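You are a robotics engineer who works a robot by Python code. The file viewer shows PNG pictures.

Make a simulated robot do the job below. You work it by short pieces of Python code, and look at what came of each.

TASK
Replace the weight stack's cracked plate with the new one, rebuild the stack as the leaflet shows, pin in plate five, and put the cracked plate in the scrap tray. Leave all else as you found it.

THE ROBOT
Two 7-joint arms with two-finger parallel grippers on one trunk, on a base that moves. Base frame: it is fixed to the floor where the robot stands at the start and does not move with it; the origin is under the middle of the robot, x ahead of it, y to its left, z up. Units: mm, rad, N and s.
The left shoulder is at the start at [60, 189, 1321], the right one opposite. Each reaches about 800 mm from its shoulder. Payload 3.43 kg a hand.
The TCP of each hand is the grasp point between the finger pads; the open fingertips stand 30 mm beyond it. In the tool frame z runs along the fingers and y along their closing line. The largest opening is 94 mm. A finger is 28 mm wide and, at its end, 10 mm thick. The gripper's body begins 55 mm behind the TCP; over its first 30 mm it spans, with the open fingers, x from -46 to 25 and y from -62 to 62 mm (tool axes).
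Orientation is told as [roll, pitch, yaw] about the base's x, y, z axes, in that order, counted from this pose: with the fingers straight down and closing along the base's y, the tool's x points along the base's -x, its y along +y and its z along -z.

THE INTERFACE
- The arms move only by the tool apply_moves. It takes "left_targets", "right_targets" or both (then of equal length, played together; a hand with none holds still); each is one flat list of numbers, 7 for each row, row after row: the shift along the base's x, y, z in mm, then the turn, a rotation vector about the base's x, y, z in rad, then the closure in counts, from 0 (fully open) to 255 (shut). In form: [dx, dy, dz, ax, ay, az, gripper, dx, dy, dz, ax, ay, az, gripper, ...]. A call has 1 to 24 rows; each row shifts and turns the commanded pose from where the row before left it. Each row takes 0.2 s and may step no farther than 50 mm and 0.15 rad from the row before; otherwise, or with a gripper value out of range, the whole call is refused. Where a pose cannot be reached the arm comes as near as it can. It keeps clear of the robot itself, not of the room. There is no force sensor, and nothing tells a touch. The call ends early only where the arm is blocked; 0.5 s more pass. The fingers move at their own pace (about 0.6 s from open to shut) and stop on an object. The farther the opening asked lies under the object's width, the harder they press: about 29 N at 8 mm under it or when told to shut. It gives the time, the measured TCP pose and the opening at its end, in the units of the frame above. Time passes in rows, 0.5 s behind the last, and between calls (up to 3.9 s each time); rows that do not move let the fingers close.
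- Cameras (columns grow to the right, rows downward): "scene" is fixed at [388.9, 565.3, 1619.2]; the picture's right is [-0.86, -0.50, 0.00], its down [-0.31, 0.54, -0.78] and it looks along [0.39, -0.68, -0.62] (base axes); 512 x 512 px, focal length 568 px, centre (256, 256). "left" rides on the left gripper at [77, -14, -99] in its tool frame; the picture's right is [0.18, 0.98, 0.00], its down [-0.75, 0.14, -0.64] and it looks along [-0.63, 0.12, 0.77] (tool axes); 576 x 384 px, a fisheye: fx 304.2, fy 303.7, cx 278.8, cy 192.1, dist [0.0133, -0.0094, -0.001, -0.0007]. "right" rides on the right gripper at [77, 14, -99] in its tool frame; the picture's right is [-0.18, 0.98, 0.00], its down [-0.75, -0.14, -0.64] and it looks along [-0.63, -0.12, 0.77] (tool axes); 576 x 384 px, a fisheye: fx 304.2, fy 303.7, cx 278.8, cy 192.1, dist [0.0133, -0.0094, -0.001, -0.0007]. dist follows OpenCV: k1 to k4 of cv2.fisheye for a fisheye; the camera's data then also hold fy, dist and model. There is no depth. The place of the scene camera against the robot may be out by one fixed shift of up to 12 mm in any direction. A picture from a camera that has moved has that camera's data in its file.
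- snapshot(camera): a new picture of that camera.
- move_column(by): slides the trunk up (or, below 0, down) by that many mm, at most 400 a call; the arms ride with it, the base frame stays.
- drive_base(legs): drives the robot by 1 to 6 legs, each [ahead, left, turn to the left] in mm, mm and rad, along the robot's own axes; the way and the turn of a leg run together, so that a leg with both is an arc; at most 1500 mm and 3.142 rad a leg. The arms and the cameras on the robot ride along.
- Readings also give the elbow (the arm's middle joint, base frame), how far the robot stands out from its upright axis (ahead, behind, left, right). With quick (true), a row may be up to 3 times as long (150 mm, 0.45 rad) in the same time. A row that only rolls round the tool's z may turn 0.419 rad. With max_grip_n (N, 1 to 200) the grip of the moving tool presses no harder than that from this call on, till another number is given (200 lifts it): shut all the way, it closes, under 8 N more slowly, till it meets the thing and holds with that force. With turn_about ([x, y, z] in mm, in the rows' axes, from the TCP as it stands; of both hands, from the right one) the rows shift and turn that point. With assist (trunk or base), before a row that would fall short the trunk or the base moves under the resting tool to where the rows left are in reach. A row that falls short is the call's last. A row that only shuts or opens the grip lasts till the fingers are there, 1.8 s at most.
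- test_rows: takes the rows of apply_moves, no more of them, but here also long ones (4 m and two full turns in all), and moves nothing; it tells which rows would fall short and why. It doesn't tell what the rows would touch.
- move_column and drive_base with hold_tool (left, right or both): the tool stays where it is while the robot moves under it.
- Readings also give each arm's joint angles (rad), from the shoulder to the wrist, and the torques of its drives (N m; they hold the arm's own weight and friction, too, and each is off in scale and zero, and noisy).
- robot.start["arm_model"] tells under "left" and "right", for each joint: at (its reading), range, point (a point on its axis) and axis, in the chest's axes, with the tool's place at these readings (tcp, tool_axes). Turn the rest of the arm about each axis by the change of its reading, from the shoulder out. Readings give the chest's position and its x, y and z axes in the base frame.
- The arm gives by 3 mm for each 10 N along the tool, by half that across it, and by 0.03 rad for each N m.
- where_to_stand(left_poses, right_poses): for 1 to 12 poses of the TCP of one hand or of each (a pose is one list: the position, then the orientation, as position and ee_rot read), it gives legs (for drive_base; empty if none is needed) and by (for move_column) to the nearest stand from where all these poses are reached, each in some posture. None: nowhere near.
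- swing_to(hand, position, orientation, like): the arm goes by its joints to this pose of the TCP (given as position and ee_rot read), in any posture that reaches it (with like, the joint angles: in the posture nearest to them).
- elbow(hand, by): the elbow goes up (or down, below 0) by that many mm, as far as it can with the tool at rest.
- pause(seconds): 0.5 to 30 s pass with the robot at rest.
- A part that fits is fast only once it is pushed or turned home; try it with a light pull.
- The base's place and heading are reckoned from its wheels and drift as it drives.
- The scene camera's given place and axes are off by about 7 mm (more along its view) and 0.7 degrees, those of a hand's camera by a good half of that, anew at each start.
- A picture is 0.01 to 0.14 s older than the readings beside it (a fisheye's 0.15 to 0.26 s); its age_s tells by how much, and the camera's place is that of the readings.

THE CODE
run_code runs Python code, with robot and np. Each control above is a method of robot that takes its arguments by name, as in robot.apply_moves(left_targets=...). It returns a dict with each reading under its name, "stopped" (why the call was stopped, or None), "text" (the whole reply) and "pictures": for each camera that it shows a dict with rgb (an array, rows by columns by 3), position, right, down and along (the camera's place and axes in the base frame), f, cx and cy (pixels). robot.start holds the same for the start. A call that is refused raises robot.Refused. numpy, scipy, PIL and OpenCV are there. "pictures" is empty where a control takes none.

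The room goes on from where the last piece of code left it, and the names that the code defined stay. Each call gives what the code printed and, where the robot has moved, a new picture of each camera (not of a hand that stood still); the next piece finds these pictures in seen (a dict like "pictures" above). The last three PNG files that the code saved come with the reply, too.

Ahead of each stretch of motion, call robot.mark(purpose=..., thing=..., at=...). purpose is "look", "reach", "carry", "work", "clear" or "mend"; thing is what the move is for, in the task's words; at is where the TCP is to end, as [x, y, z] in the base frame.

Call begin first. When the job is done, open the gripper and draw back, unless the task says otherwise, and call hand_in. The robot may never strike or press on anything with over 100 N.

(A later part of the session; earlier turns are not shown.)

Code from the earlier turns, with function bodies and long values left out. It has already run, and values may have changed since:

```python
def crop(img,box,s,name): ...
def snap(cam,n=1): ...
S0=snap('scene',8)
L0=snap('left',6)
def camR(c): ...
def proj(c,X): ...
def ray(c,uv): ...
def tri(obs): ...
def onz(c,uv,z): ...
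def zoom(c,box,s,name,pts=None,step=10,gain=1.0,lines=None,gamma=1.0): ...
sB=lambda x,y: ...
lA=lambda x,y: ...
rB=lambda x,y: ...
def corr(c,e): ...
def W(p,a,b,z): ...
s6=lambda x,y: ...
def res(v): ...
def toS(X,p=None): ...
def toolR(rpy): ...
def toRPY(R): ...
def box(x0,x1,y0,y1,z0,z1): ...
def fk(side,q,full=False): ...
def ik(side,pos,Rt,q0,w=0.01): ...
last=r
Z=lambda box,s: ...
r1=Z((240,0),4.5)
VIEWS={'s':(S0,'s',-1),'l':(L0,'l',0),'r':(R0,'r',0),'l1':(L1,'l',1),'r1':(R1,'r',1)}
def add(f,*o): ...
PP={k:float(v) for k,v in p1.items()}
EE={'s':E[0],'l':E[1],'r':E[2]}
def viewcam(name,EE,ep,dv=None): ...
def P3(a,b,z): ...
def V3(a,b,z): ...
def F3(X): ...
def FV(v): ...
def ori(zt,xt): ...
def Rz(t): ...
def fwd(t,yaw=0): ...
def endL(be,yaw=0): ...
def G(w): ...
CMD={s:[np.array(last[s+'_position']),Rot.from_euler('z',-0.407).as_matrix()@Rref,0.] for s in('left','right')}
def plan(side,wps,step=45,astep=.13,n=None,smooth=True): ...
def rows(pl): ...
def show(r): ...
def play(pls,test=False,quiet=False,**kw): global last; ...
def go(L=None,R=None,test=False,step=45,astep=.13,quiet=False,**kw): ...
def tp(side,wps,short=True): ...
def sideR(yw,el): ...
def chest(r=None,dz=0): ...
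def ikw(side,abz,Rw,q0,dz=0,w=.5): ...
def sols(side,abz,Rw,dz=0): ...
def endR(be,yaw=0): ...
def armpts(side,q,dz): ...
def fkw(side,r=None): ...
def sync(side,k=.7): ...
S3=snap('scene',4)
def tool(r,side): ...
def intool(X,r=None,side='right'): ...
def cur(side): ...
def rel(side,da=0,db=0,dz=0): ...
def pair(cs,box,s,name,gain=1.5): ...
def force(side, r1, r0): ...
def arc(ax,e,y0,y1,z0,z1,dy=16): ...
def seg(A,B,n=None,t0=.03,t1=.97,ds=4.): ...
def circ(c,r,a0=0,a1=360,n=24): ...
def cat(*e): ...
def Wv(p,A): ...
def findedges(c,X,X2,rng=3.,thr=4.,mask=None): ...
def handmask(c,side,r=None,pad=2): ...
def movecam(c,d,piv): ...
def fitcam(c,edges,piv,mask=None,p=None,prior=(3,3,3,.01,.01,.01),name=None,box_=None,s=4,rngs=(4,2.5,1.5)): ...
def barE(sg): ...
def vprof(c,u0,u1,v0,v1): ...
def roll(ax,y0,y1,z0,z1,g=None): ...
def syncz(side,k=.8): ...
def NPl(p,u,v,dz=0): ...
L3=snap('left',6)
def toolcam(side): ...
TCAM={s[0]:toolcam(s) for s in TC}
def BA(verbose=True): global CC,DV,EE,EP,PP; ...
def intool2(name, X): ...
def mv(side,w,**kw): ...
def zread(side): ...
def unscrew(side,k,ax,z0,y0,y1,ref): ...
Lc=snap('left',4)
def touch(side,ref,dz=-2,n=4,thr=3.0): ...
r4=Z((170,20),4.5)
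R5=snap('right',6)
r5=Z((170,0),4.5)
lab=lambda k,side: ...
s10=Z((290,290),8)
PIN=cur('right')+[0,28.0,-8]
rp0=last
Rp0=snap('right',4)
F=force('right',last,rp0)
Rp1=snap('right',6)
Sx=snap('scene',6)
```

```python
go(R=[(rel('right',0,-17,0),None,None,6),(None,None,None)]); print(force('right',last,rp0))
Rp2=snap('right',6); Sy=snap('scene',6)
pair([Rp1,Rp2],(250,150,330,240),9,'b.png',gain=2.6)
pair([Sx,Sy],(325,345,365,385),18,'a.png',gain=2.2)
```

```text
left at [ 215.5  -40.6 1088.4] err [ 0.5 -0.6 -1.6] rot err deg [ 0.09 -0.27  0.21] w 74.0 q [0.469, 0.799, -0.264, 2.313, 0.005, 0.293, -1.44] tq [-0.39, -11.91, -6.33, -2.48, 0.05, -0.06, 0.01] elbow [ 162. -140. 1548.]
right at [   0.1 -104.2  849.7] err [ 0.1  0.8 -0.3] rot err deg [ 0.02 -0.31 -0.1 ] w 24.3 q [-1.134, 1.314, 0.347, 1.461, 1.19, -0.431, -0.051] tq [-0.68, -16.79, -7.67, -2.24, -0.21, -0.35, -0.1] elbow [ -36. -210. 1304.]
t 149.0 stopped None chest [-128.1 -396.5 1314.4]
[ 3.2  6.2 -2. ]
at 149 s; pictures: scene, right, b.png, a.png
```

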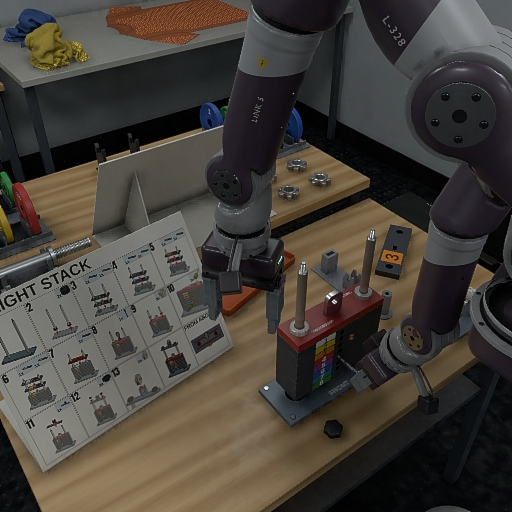

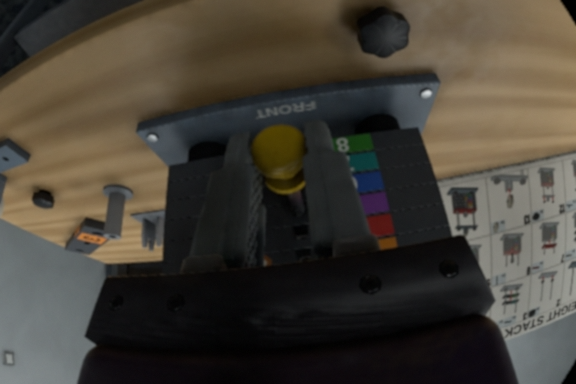

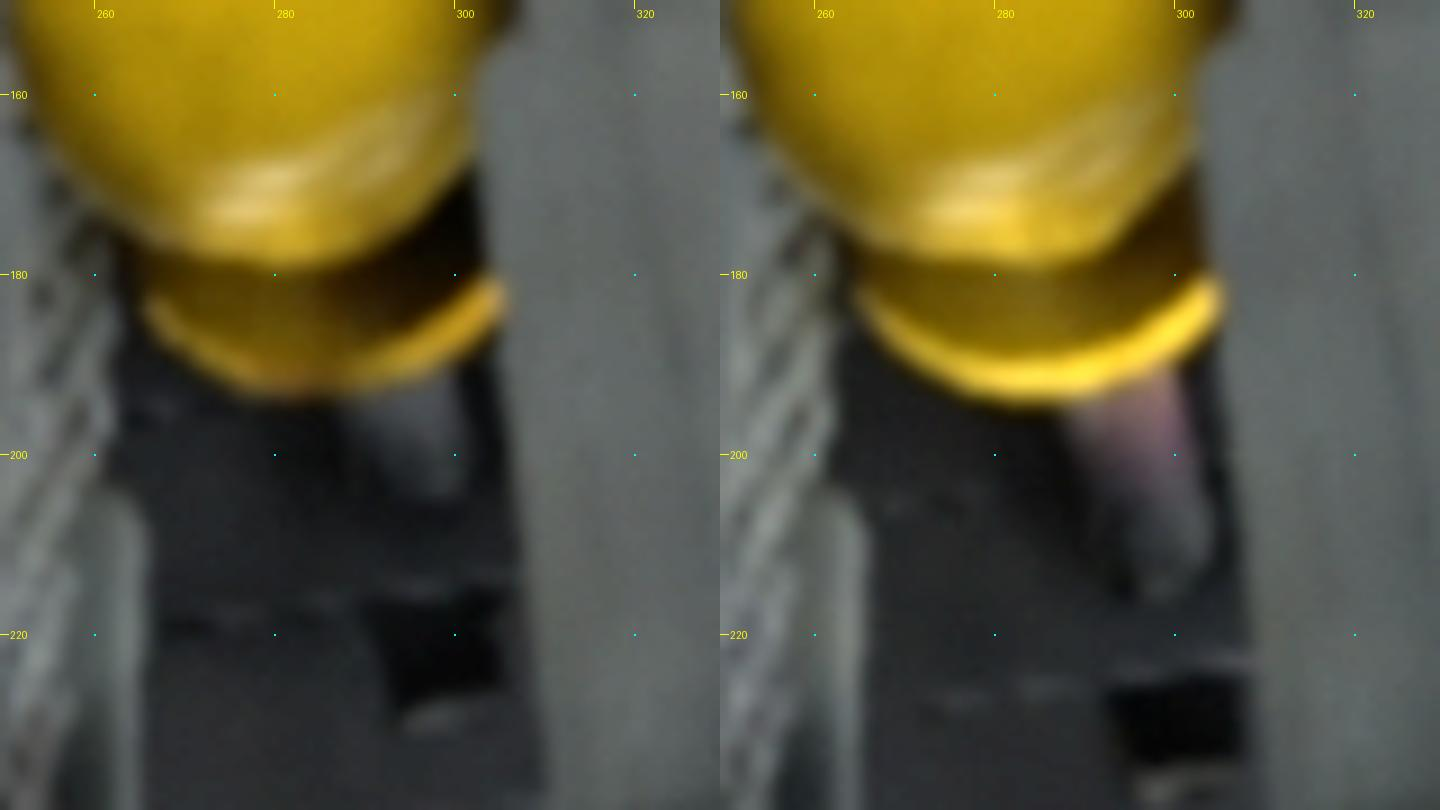

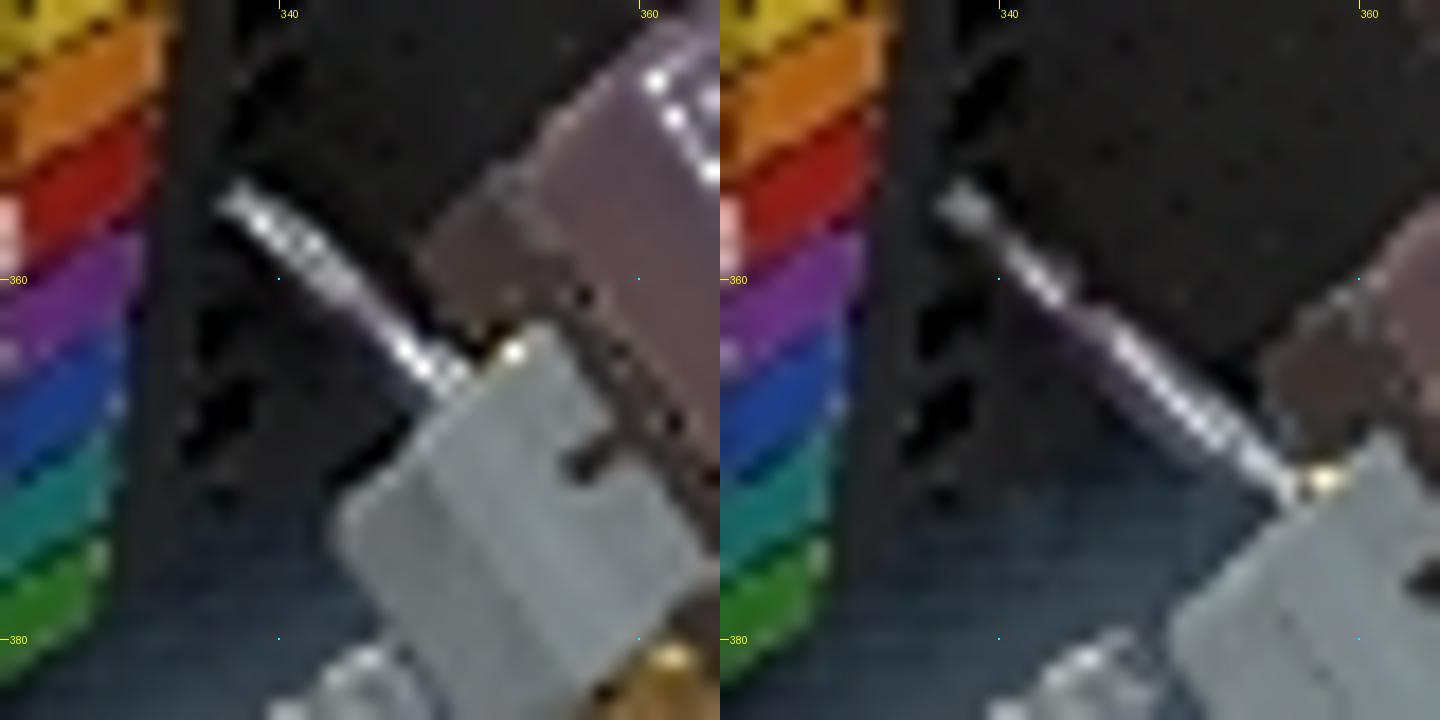

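```python
robot.mark(purpose="carry",thing="pin",at=list(P3(*(PIN+[0,-35,-4]))))
go(R=[(tuple(PIN+[0,-35.5,-.5]),None,None,5),(tuple(PIN+[0,-35.5,-5]),fwd(29),None,2.5),(None,None,None)],quiet=True); print(force('right',last,rp0))
go(R=[(None,None,G(29)),(None,None,G(29)),(None,None,G(29))],quiet=True); print(last['right_grip_width'])
Rp3=snap('right',6); Sz=snap('scene',6)
pair([Rp1,Rp3],(220,100,360,250),5,'b.png',gain=2.2)
pair([Sx,Sz],(325,345,365,385),18,'a.png',gain=2.2)
```

```text
[ 5.   6.4 -0.5]
29.4
at 152 s; pictures: scene, right, b.png, a.png
```

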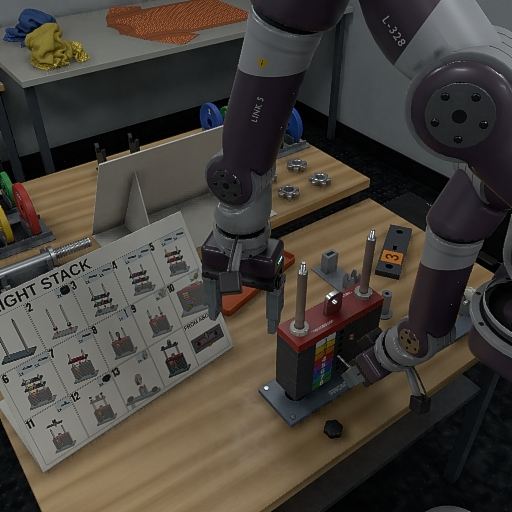

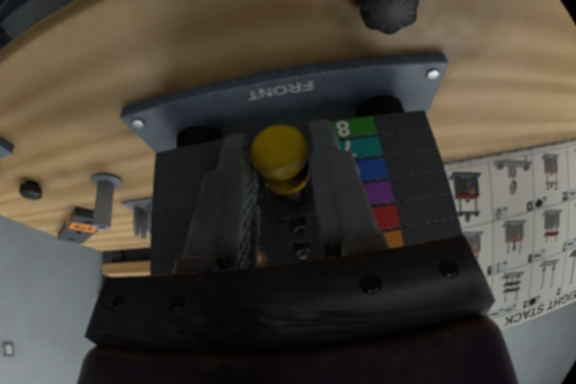

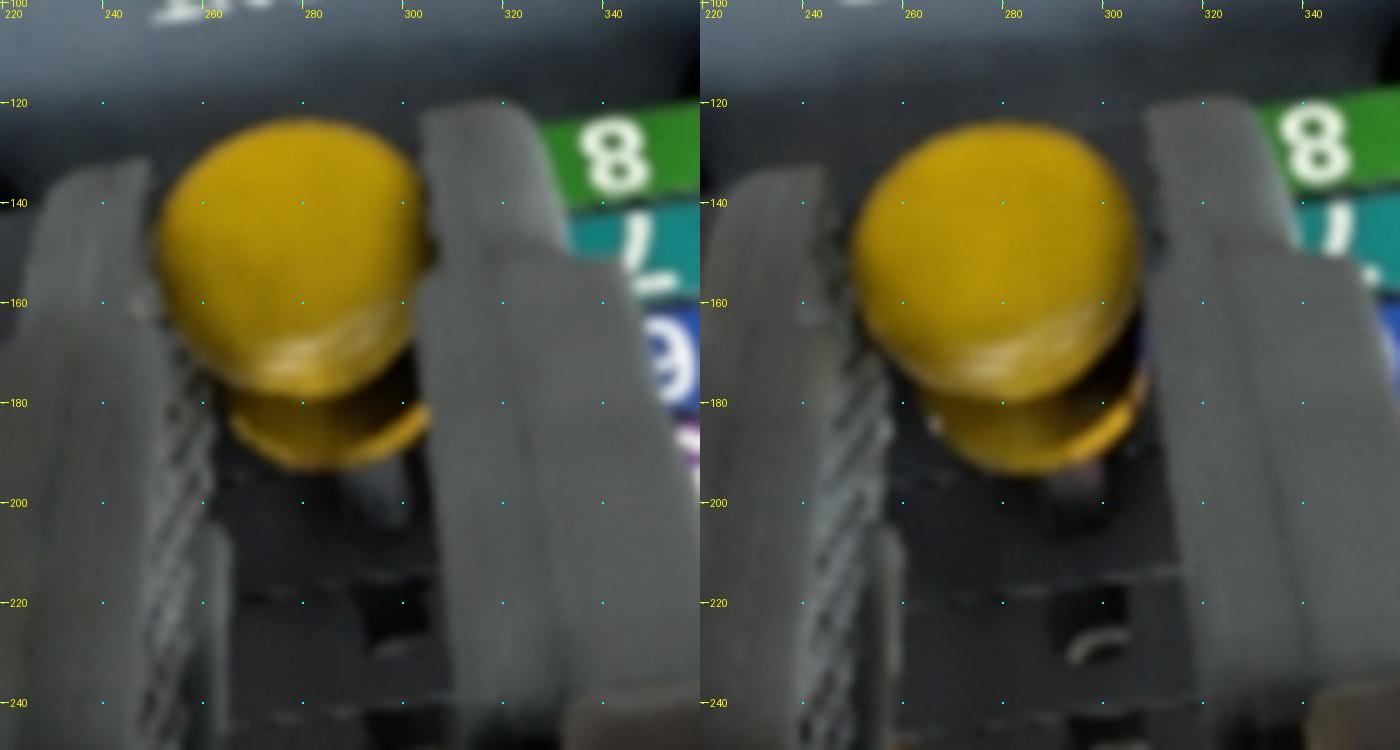

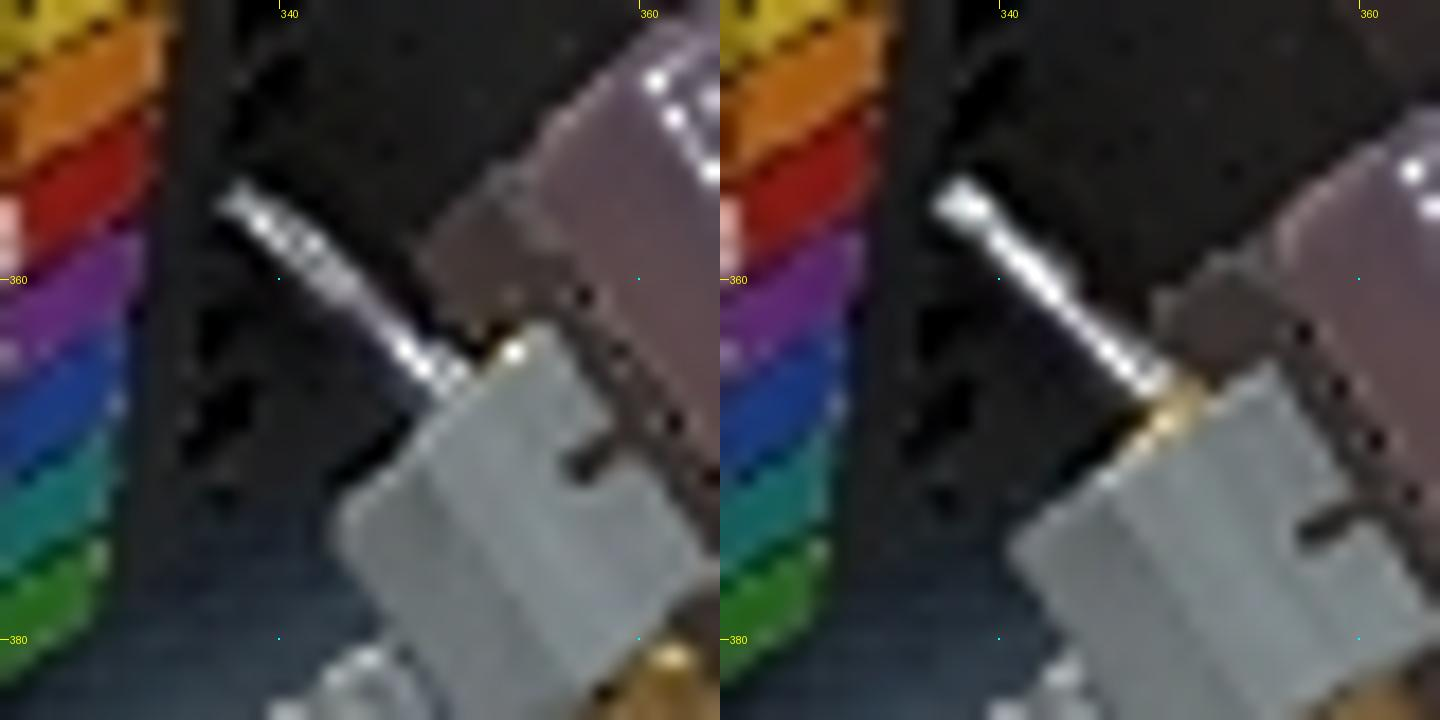

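```python
PINP=cur('right').copy()
robot.mark(purpose="reach",thing="selector stem",at=list(P3(0,-8,954)))
w=[(rel('right',0,0,4),None,G(44)),((0,-88,890),fwd(28),G(52),25),((0,-75,965),None,None,35),((0,-22,984),None,None,22),(None,None,None)]
go(R=w,test=True)
go(R=w)
R6=snap('right',6); S11=snap('scene',6); r6r=last
zoom(R6,(140,20,440,250),4,'b.png',step=20,gain=1.6)
zoom(S11,(280,260,390,400),8,'a.png',step=20,gain=1.5)
```

```text
right 10 every row is in reach
left at [ 215.5  -40.6 1088.3] err [ 0.5 -0.6 -1.7] rot err deg [ 0.09 -0.27  0.21] w 74.0 q [0.469, 0.799, -0.264, 2.314, 0.007, 0.293, -1.442] tq [-0.15, -12.15, -6.42, -2.44, -0.01, -0.03, 0.04] elbow [ 162. -140. 1548.]
right at [ -2.1 -21.4 982.9] err [-2.1  0.6 -1.1] rot err deg [ 0.33 -0.15  0.37] w 52.4 q [-0.958, 1.0, 0.213, 1.728, 1.351, -0.405, -0.429] tq [-0.07, -15.95, -8.18, -2.97, -0.1, -0.43, 0.06] elbow [ -76. -169. 1424.]
t 153.8 stopped None chest [-128.  -396.  1314.4]
at 154 s; pictures: scene, right, b.png, a.png
```

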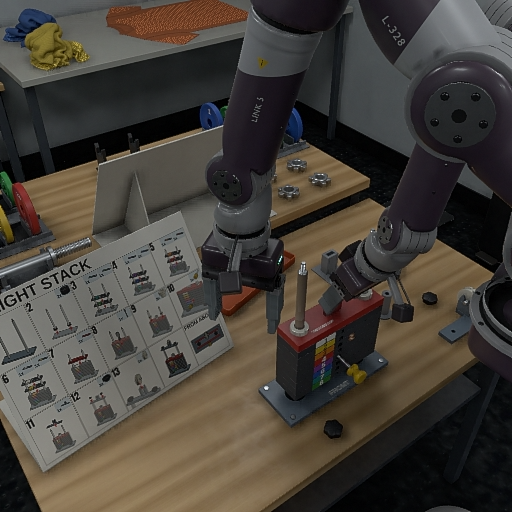

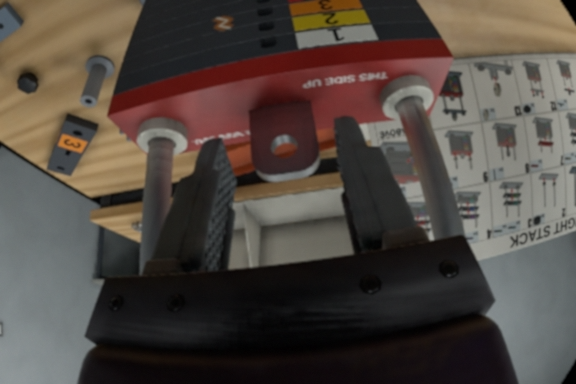

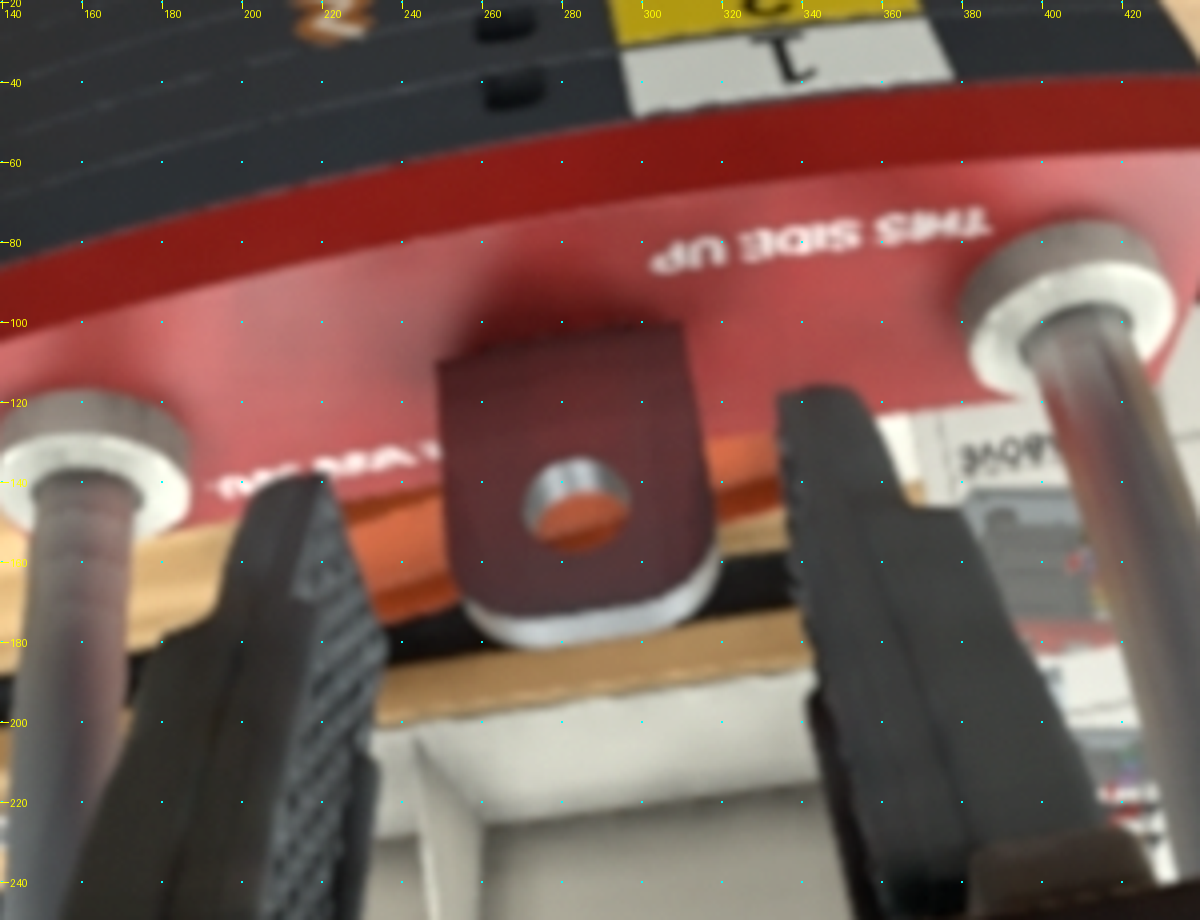

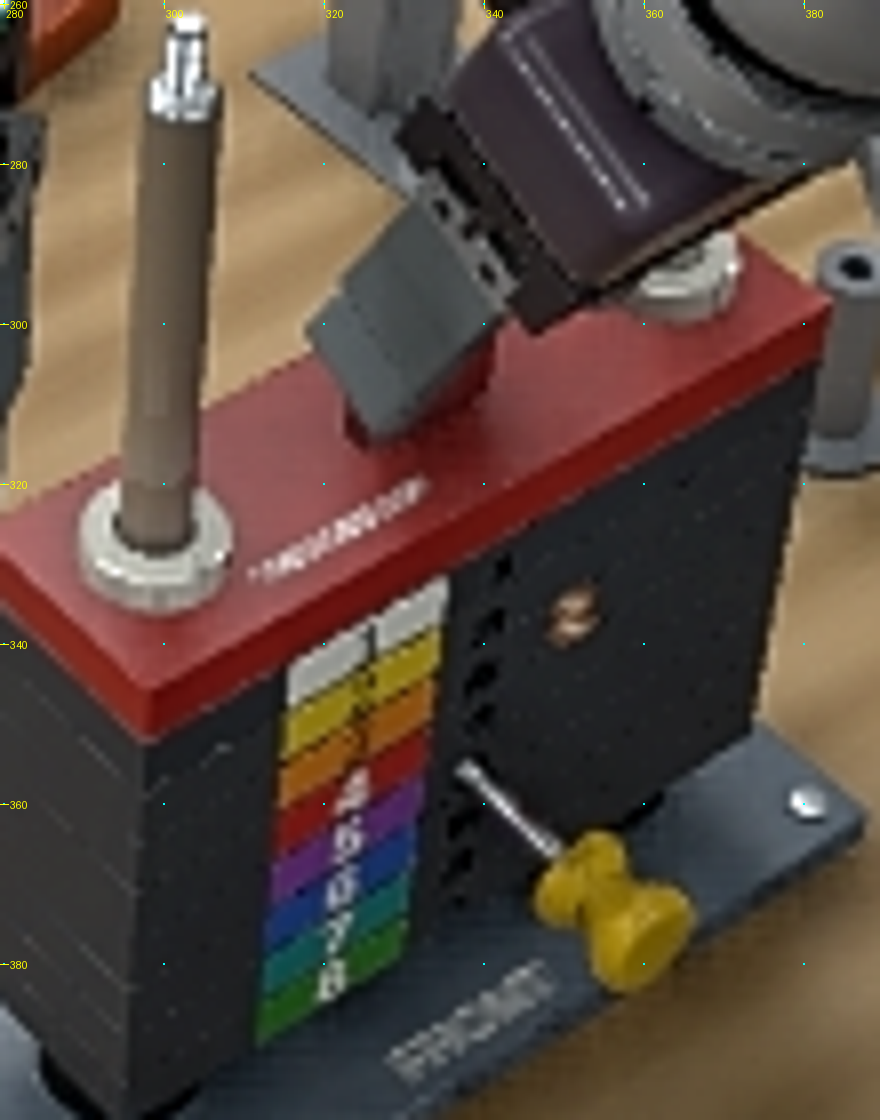

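```python
r6=Z((140,20),4)
VIEWS['r6']=(R6,'r',1)
PP.update(hw=17.,ha=0.,hb=-4.)
add(lab(8,0),('r6',r6(635,118)));add(lab(8,1),('r6',r6(956,79)));add(lab(7,0),('r6',r6(618,47)))
add(lambda p:W(p,p['L'],-p['Wd'],p['zt']),('r6',(453,57.5)))
add(lambda p:W(p,-p['L'],-p['Wd'],p['zt']),('r6',(107,114.5)))
add(lambda p:W(p,p['rs'],0,p['zcol']),('r6',r6(1073,330)))
add(lambda p:W(p,-p['rs'],0,p['zcol']),('r6',r6(88,490)))
add(lambda p:W(p,p['ha']-p['hw'],p['hb'],p['zt']),('r6',r6(437,364)))
add(lambda p:W(p,p['ha']+p['hw'],p['hb'],p['zt']),('r6',r6(682,321)),('s',s10(290,213)))
s11=Z((280,260),8)
add(lambda p:W(p,p['rs'],0,p['ztip']),('s',s11(187,26)))
BA()
hd=W(PP,PP['ha'],PP['hb']+4,PP['zt']); print(FV(CMD['right'][1]@intool2('r6',hd)))
c=CC['r6']
def onb(c,uv,b):
    d=ray(c,uv); o=toS(c['position'],PP); dd=toS(c['position']+d,PP)-o; return o+dd*(b-o[1])/dd[1]
for uv in[r6(600,612),r6(577,505),r6(447,545),r6(718,505)]: print(onb(c,uv,PP['hb']))
print('tool yaw vs stack',intool2('r6',W(PP,75,0,940))-intool2('r6',W(PP,-75,0,940)))
```

```text
s 32 rms 0.36; l 18 rms 0.62; r 14 rms 0.58; l1 12 rms 0.28; r1 23 rms 0.44; r2 9 rms 0.41; r3 7 rms 0.25; rl 1 rms 0.18; l3 9 rms 0.34; r4 7 rms 0.37; r5 16 rms 0.46; r6 9 rms 0.45; fing l [ 0.47  0.12 -0.39 -0.34]
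fing r [-0.91 -0.21 -0.69  0.  ]
fing r [ 1.06 -0.38 -0.04  1.11]
{'x': (654.2, 0.5), 'y': (-135.8, 0.4), 'yaw': (-0.4234, 0.0022), 'L': (99.5, 0.2), 'Wd': (28.4, 0.2), 'zt': (920.4, 1.2), 'BL': (124.2, 0.5), 'BW': (49.6, 0.4), 'zb': (749.6, 1.5), 'boL': (112.2, 0.3), 'boW': (40.0, 0.3), 'zbo': (754.3, 1.3), 'rs': (75.0, 0.2), 'zk': (1076.2, 1.1), 'CL': (99.7, 0.2), 'CW': (17.9, 0.1), 'zc': (1059.9, 1.1), 'zcol': (928.8, 1.2), 'zbot': (777.1, 1.3), 'pha': (-225.2, 0.7), 'phb': (60.3, 0.8), 'phz': (799.7, 1.7), 'n1a': (-341.7, 0.7), 'n1b': (155.0, 0.9), 'n2a': (-467.2, 0.8), 'n2b': (237.3, 1.0), 'nz': (755.7, 1.3), 'sha': (-225.1, 0.9), 'shb': (240.3, 1.8), 'shz': (793.4, 2.6), 'fx': (12.9, 0.6), 'fz': (27.2, 1.0), 'th': (15.9, 0.1), 'la0': (15.4, 0.2), 'la1': (60.1, 0.3), 'pb': (-56.7, 0.7), 'pz': (829.9, 1.3), 'pa': (-0.0, 0.3), 'ztip': (1065.1, 1.4), 'hw': (17.9, 0.2), 'ha': (-0.3, 0.3), 'hb': (-2.4, 0.5)}
s [-16.71  -9.07  17.73  -0.13  -0.41  -0.44]
l [ 0.49 -1.13 -0.97 -0.15 -0.    0.09]
r [-1.4  -1.48  1.42  0.13 -0.1  -0.37]
centre in FR [-0.43  1.77  0.  ] dyaw -0.32084533934390413
[  0.39  28.14 -61.08]
[  1.04  -2.38 964.49]
[ -0.3   -2.38 948.39]
[-18.07  -2.38 951.33]
[ 18.    -2.38 951.58]
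tool yaw vs stack [ -1.84 149.99   0.72]
at 154 s; pictures: none, as the robot has not moved
```

```python
STEM=cur('right')+[.4,17,-25]; RST=fwd(28,-.5)
go(R=[(tuple(STEM),RST,None,9),(None,None,255),(None,None,255)]); rs0=last; Rs0=snap('right',6)
robot.mark(purpose="carry",thing="selector stem",at=list(P3(-290,-20,1130)))
go(R=[(rel('right',0,0,6),None,None,3)],quiet=True); F=force('right',last,rs0); print(F,F3(last['right_position']))
if F[2]>-9:
    go(R=[(rel('right',0,0,40),None,None,12),(rel('right',0,0,120),None,None,25),(rel('right',0,0,135),None,None,8),(None,None,None)]); print(force('right',last,rs0))
Rs1=snap('right',6); rs1=last; Sx=snap('scene',6)
pair([Rs0,Rs1],(200,0,380,230),4,'b.png',gain=1.8)
zoom(Sx,(280,200,390,340),8,'a.png',step=20,gain=1.5)
```

```text
left at [ 215.6  -40.8 1088.4] err [ 0.6 -0.8 -1.6] rot err deg [ 0.09 -0.27  0.21] w 74.0 q [0.469, 0.799, -0.264, 2.313, 0.007, 0.293, -1.442] tq [-0.38, -11.91, -6.38, -2.5, 0.03, -0.02, 0.03] elbow [ 162. -140. 1548.]
right at [  0.5  -5.2 958.5] err [ 0.1 -0.2 -0.5] rot err deg [ 0.33 -0.4   0.22] w 39.3 q [-0.923, 1.096, 0.19, 1.639, 1.37, -0.396, -0.476] tq [0.4, -16.64, -9.04, -3.12, 0.0, -0.43, -0.02] elbow [ -76. -158. 1399.]
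t 155.7 stopped None chest [-127.9 -396.3 1314.4]
[-0.  -0.4 -1.2] [ -0.21  -4.19 965.  ]
left at [ 215.6  -40.7 1088.3] err [ 0.6 -0.7 -1.7] rot err deg [ 0.09 -0.27  0.21] w 74.0 q [0.469, 0.799, -0.264, 2.314, 0.007, 0.293, -1.442] tq [-0.41, -11.85, -6.25, -2.52, 0.04, -0.05, 0.04] elbow [ 162. -140. 1548.]
right at [  -1.8   -4.6 1099.3] err [-2.2  0.4 -0.7] rot err deg [0.15 0.05 0.4 ] w 39.3 q [-0.923, 0.791, -0.007, 1.932, 1.857, -0.405, -1.004] tq [0.69, -16.36, -9.7, -4.2, -0.12, -0.24, -0.04] elbow [-118. -186. 1512.]
t 159.7 stopped None chest [-127.8 -396.1 1314.4]
[-2.1 -2.8  1.8]
at 160 s; pictures: scene, right, b.png, a.png
```

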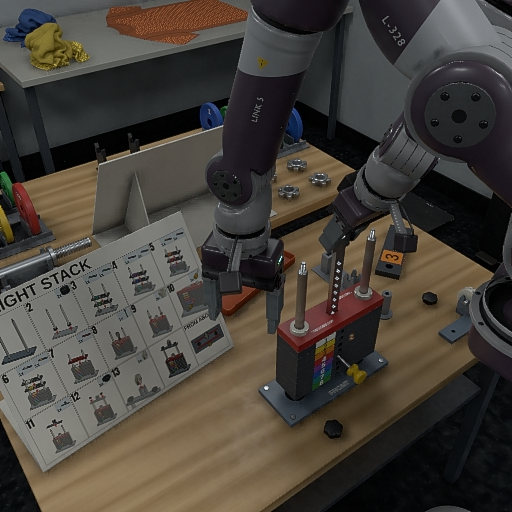

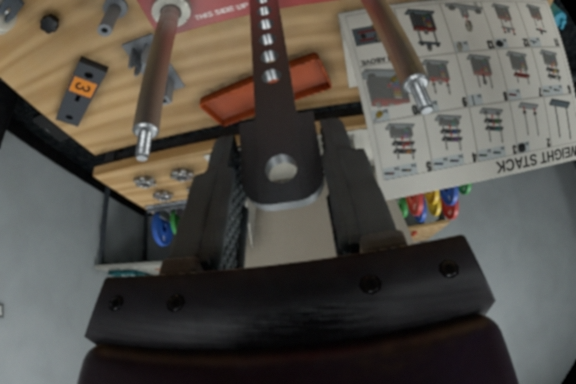

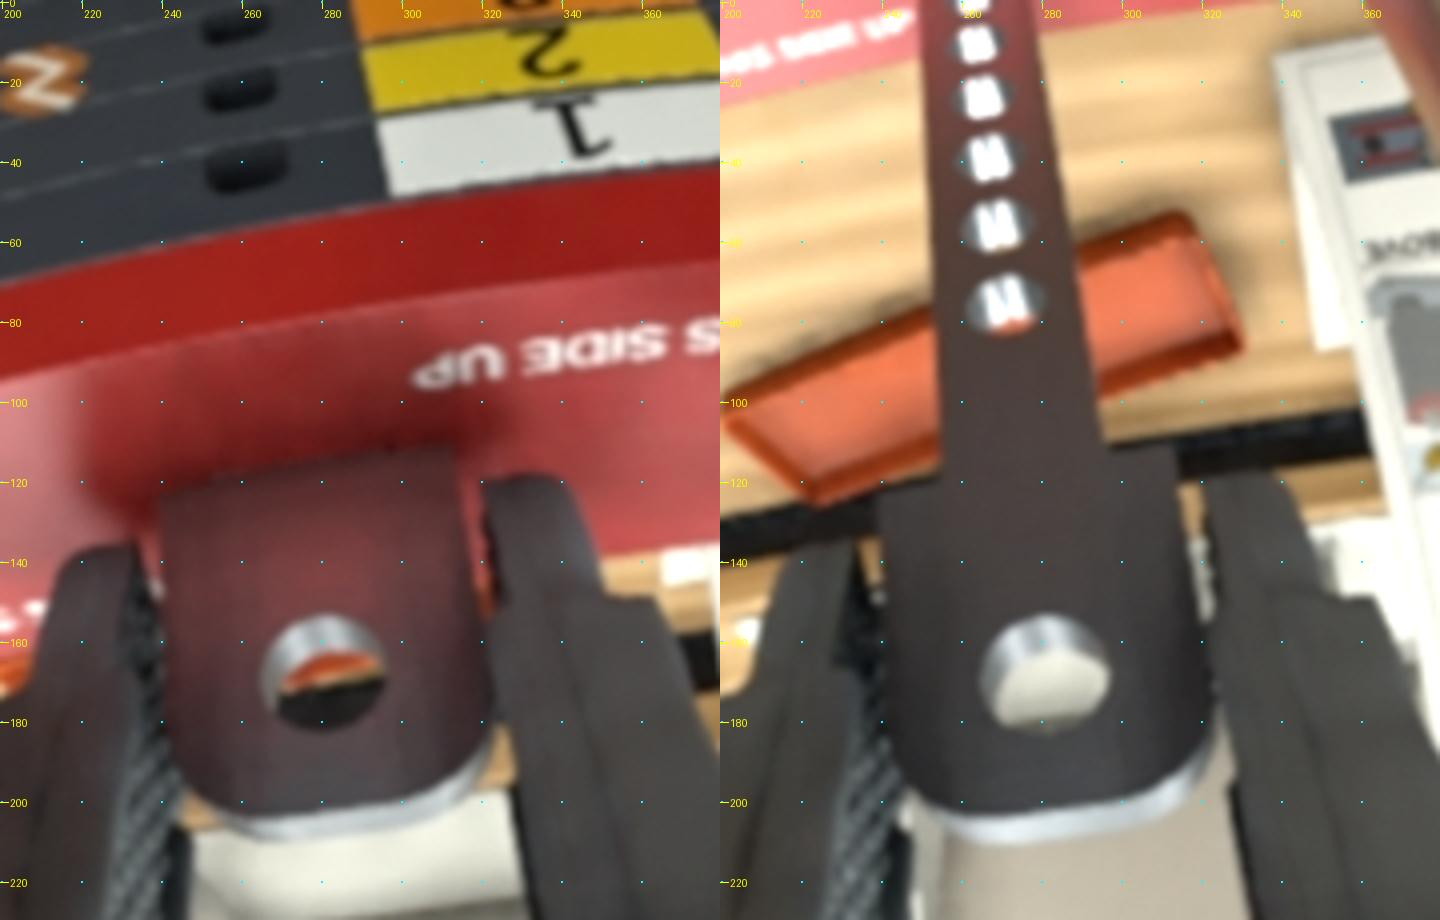

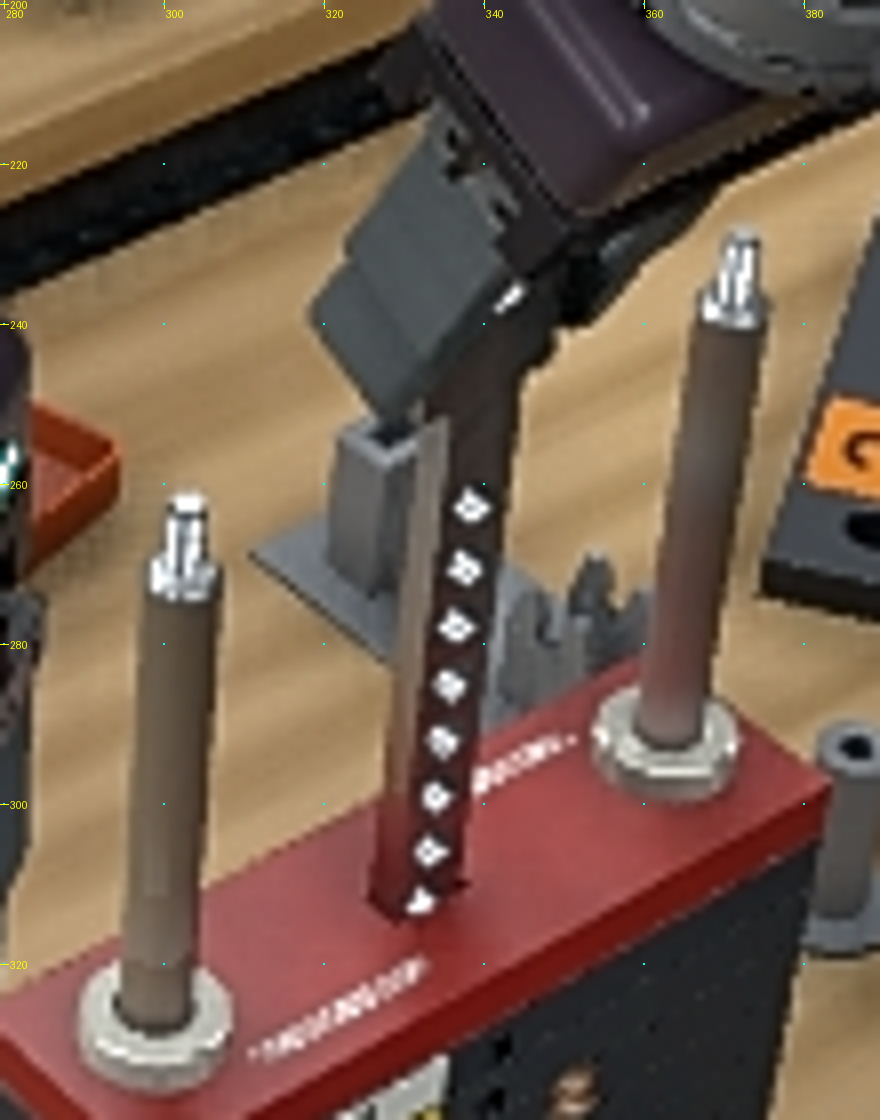

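```python
w=[(rel('right',0,0,24),None,None,10),((-20,-42,1130),None,None,25),((-150,-45,1135),fwd(28,25)),((-300,-10,1135),fwd(28,55)),(None,None,None)]
go(R=w,test=True)
go(R=w,step=40)
Rs2=snap('right',6); Sx=snap('scene',8); rs2=last
zoom(Sx,(200,265,300,345),12,'a.png',step=20,gain=2.0)
zoom(S3,(372,165,412,222),20,'b.png',step=10,gain=2.4)
zoom(L0,(340,130,470,290),7,'c.png',step=20,gain=1.8)
```

```text
right 15 every row is in reach
left at [ 214.6  -40.9 1089.2] err [-0.4 -0.9 -0.8] rot err deg [-0.01 -0.21  0.21] w 74.0 q [0.471, 0.798, -0.265, 2.313, 0.009, 0.297, -1.445] tq [-0.28, -12.06, -6.3, -2.3, 0.02, -0.06, -0.01] elbow [ 165. -142. 1545.]
right at [-301.4   -9.6 1134.9] err [-1.4  0.4 -0.1] rot err deg [-0.02 -0.06  0.08] w 39.5 q [0.239, 0.428, 0.15, 2.337, -1.632, -0.452, 0.494] tq [0.48, -11.87, -7.34, -3.0, 0.3, -0.58, -0.02] elbow [-359. -161. 1573.]
t 163.5 stopped None chest [-130.2 -396.1 1312.3]
at 164 s; pictures: scene, right, a.png, b.png, c.png
```

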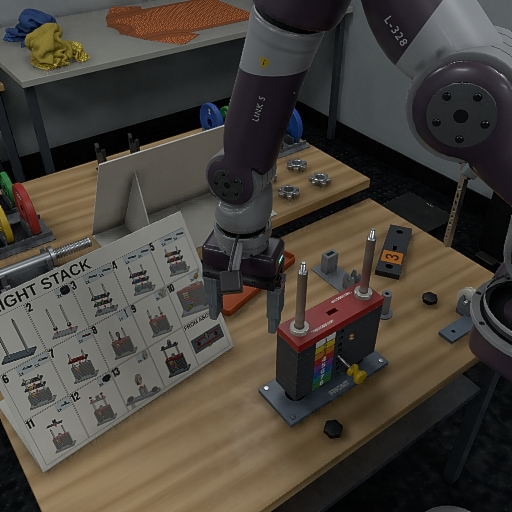

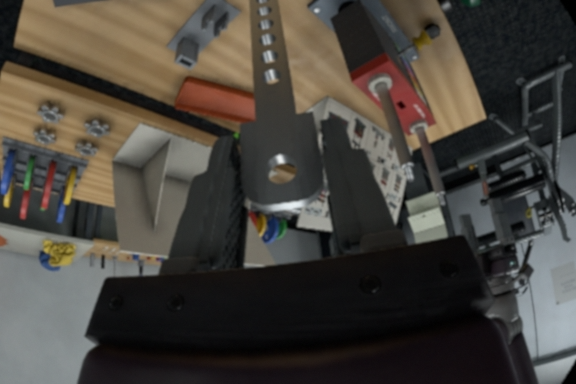

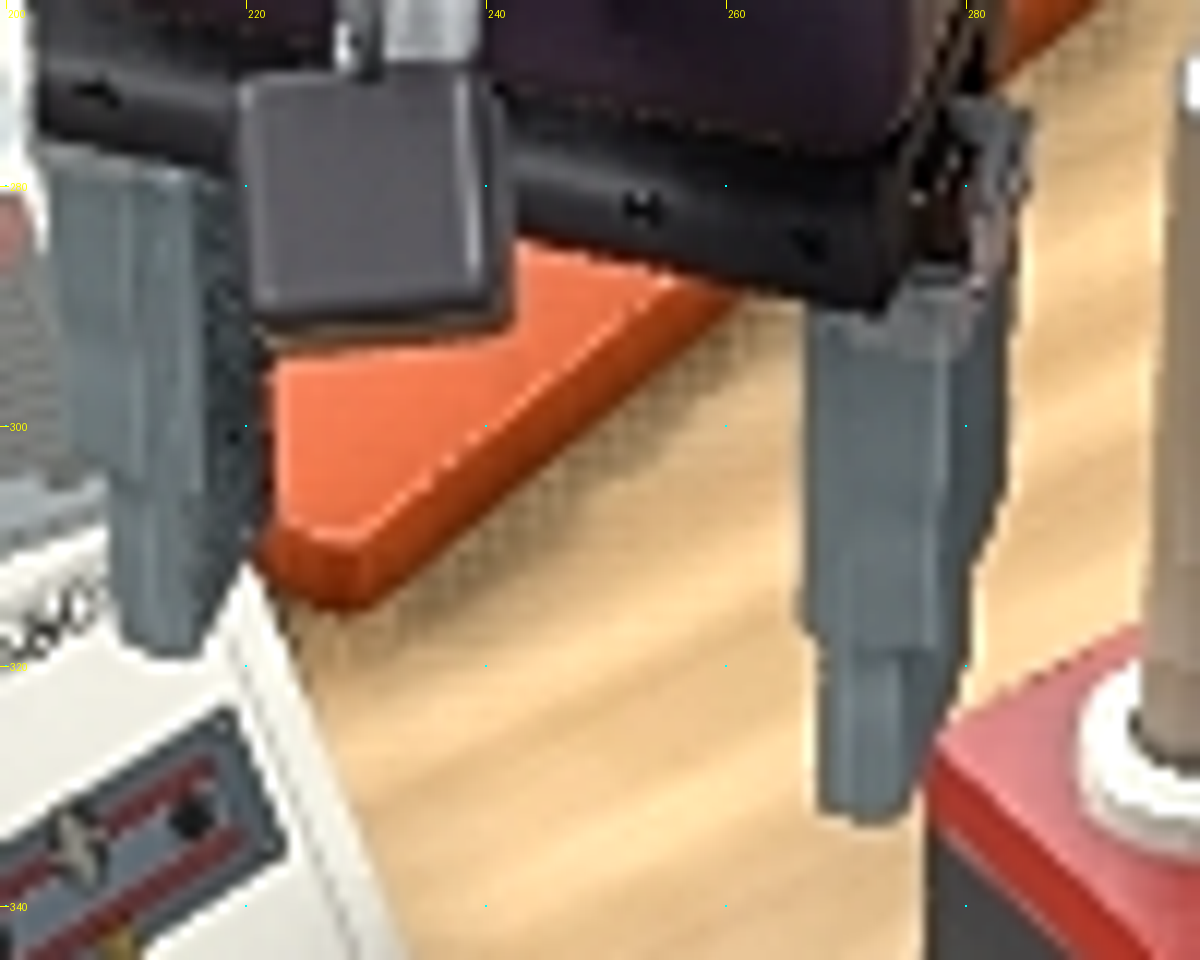

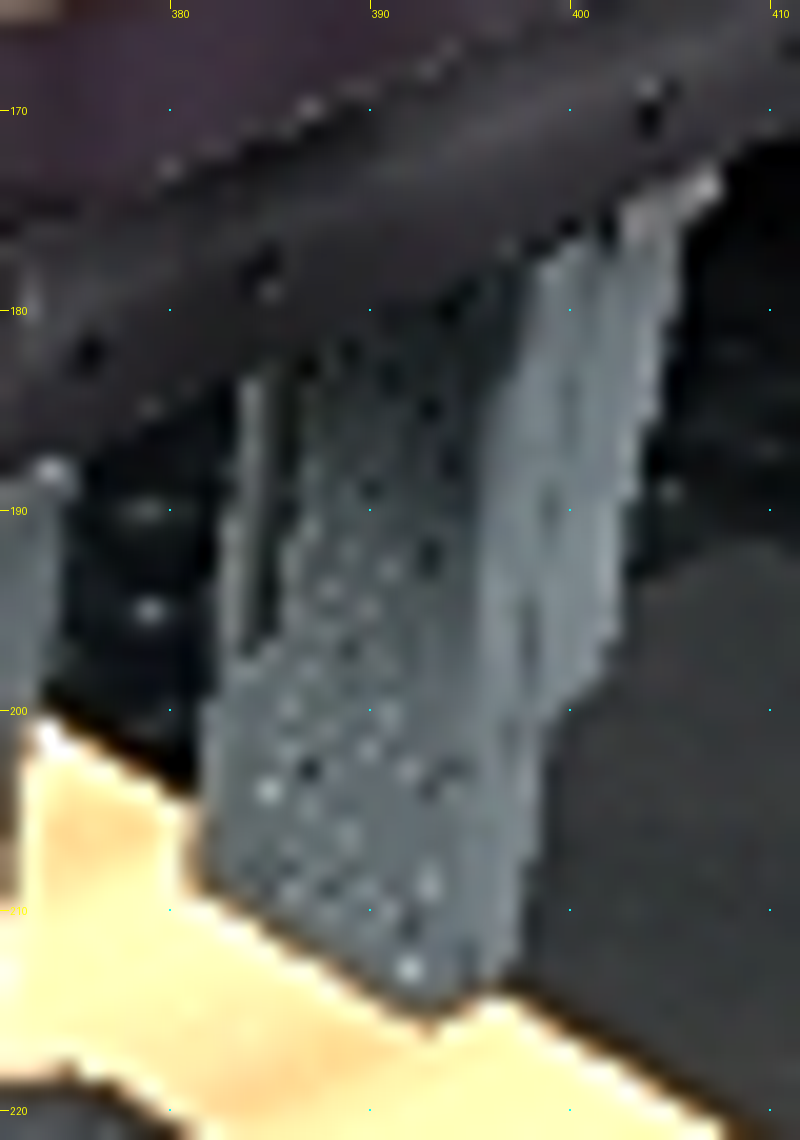

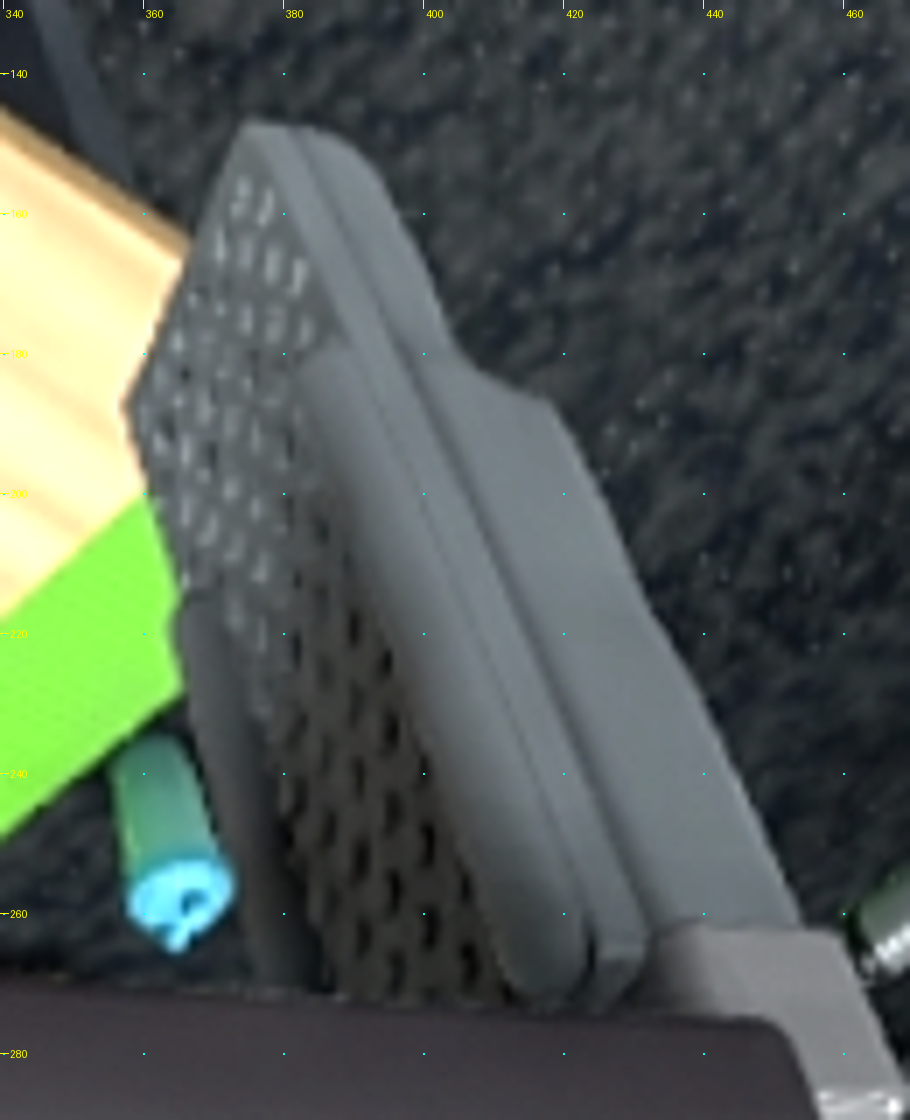

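```python
zoom(L3,(385,125,470,190),14,'a.png',step=10,gain=1.5)
zoom(Rs2,(160,0,250,75),12,'b.png',step=10,gain=1.5)
T,R=tool(last,'left'); cs=corr(Sx,EE['s'])
t=TCAM['l']; Rc=camR(t)
def camera_box(side,hw=12.5,d0=1,d1=-25):
    t=TCAM[side]; return [l@camR(t)+t['position'] for l in box(-hw,hw,-hw,hw,d1,d0)]
ls=[l@R.T+T for l in camera_box('l')+box(-14,14,37,47,0,30)+box(-14,14,-47,-37,0,30)]
zoom(cs,(190,215,300,345),9,'c.png',step=0,gain=2.0,lines=ls)
print(np.vstack(camera_box('l')[:2]))
c=CC['rl']; print([toS(onz(c,uv,PP['nz']),PP) for uv in[(91,209),(113.5,221),(106,206.5),(98.5,223)]])
```

```text
[[  99.79  -30.9  -110.56]
 [ 104.39   -6.33 -110.55]
 [  85.55   -2.79 -126.59]
 [  80.94  -27.36 -126.6 ]
 [  99.79  -30.9  -110.56]
 [  83.39  -27.84  -90.62]
 [  88.     -3.27  -90.61]
 [  69.15    0.28 -106.64]
 [  64.54  -24.3  -106.66]
 [  83.39  -27.84  -90.62]]
[array([-349.52,  159.49,  755.74]), array([-333.63,  151.2 ,  755.74]), array([-345.92,  146.02,  755.74]), array([-337.3 ,  164.86,  755.74])]
at 164 s; pictures: a.png, b.png, c.png
```

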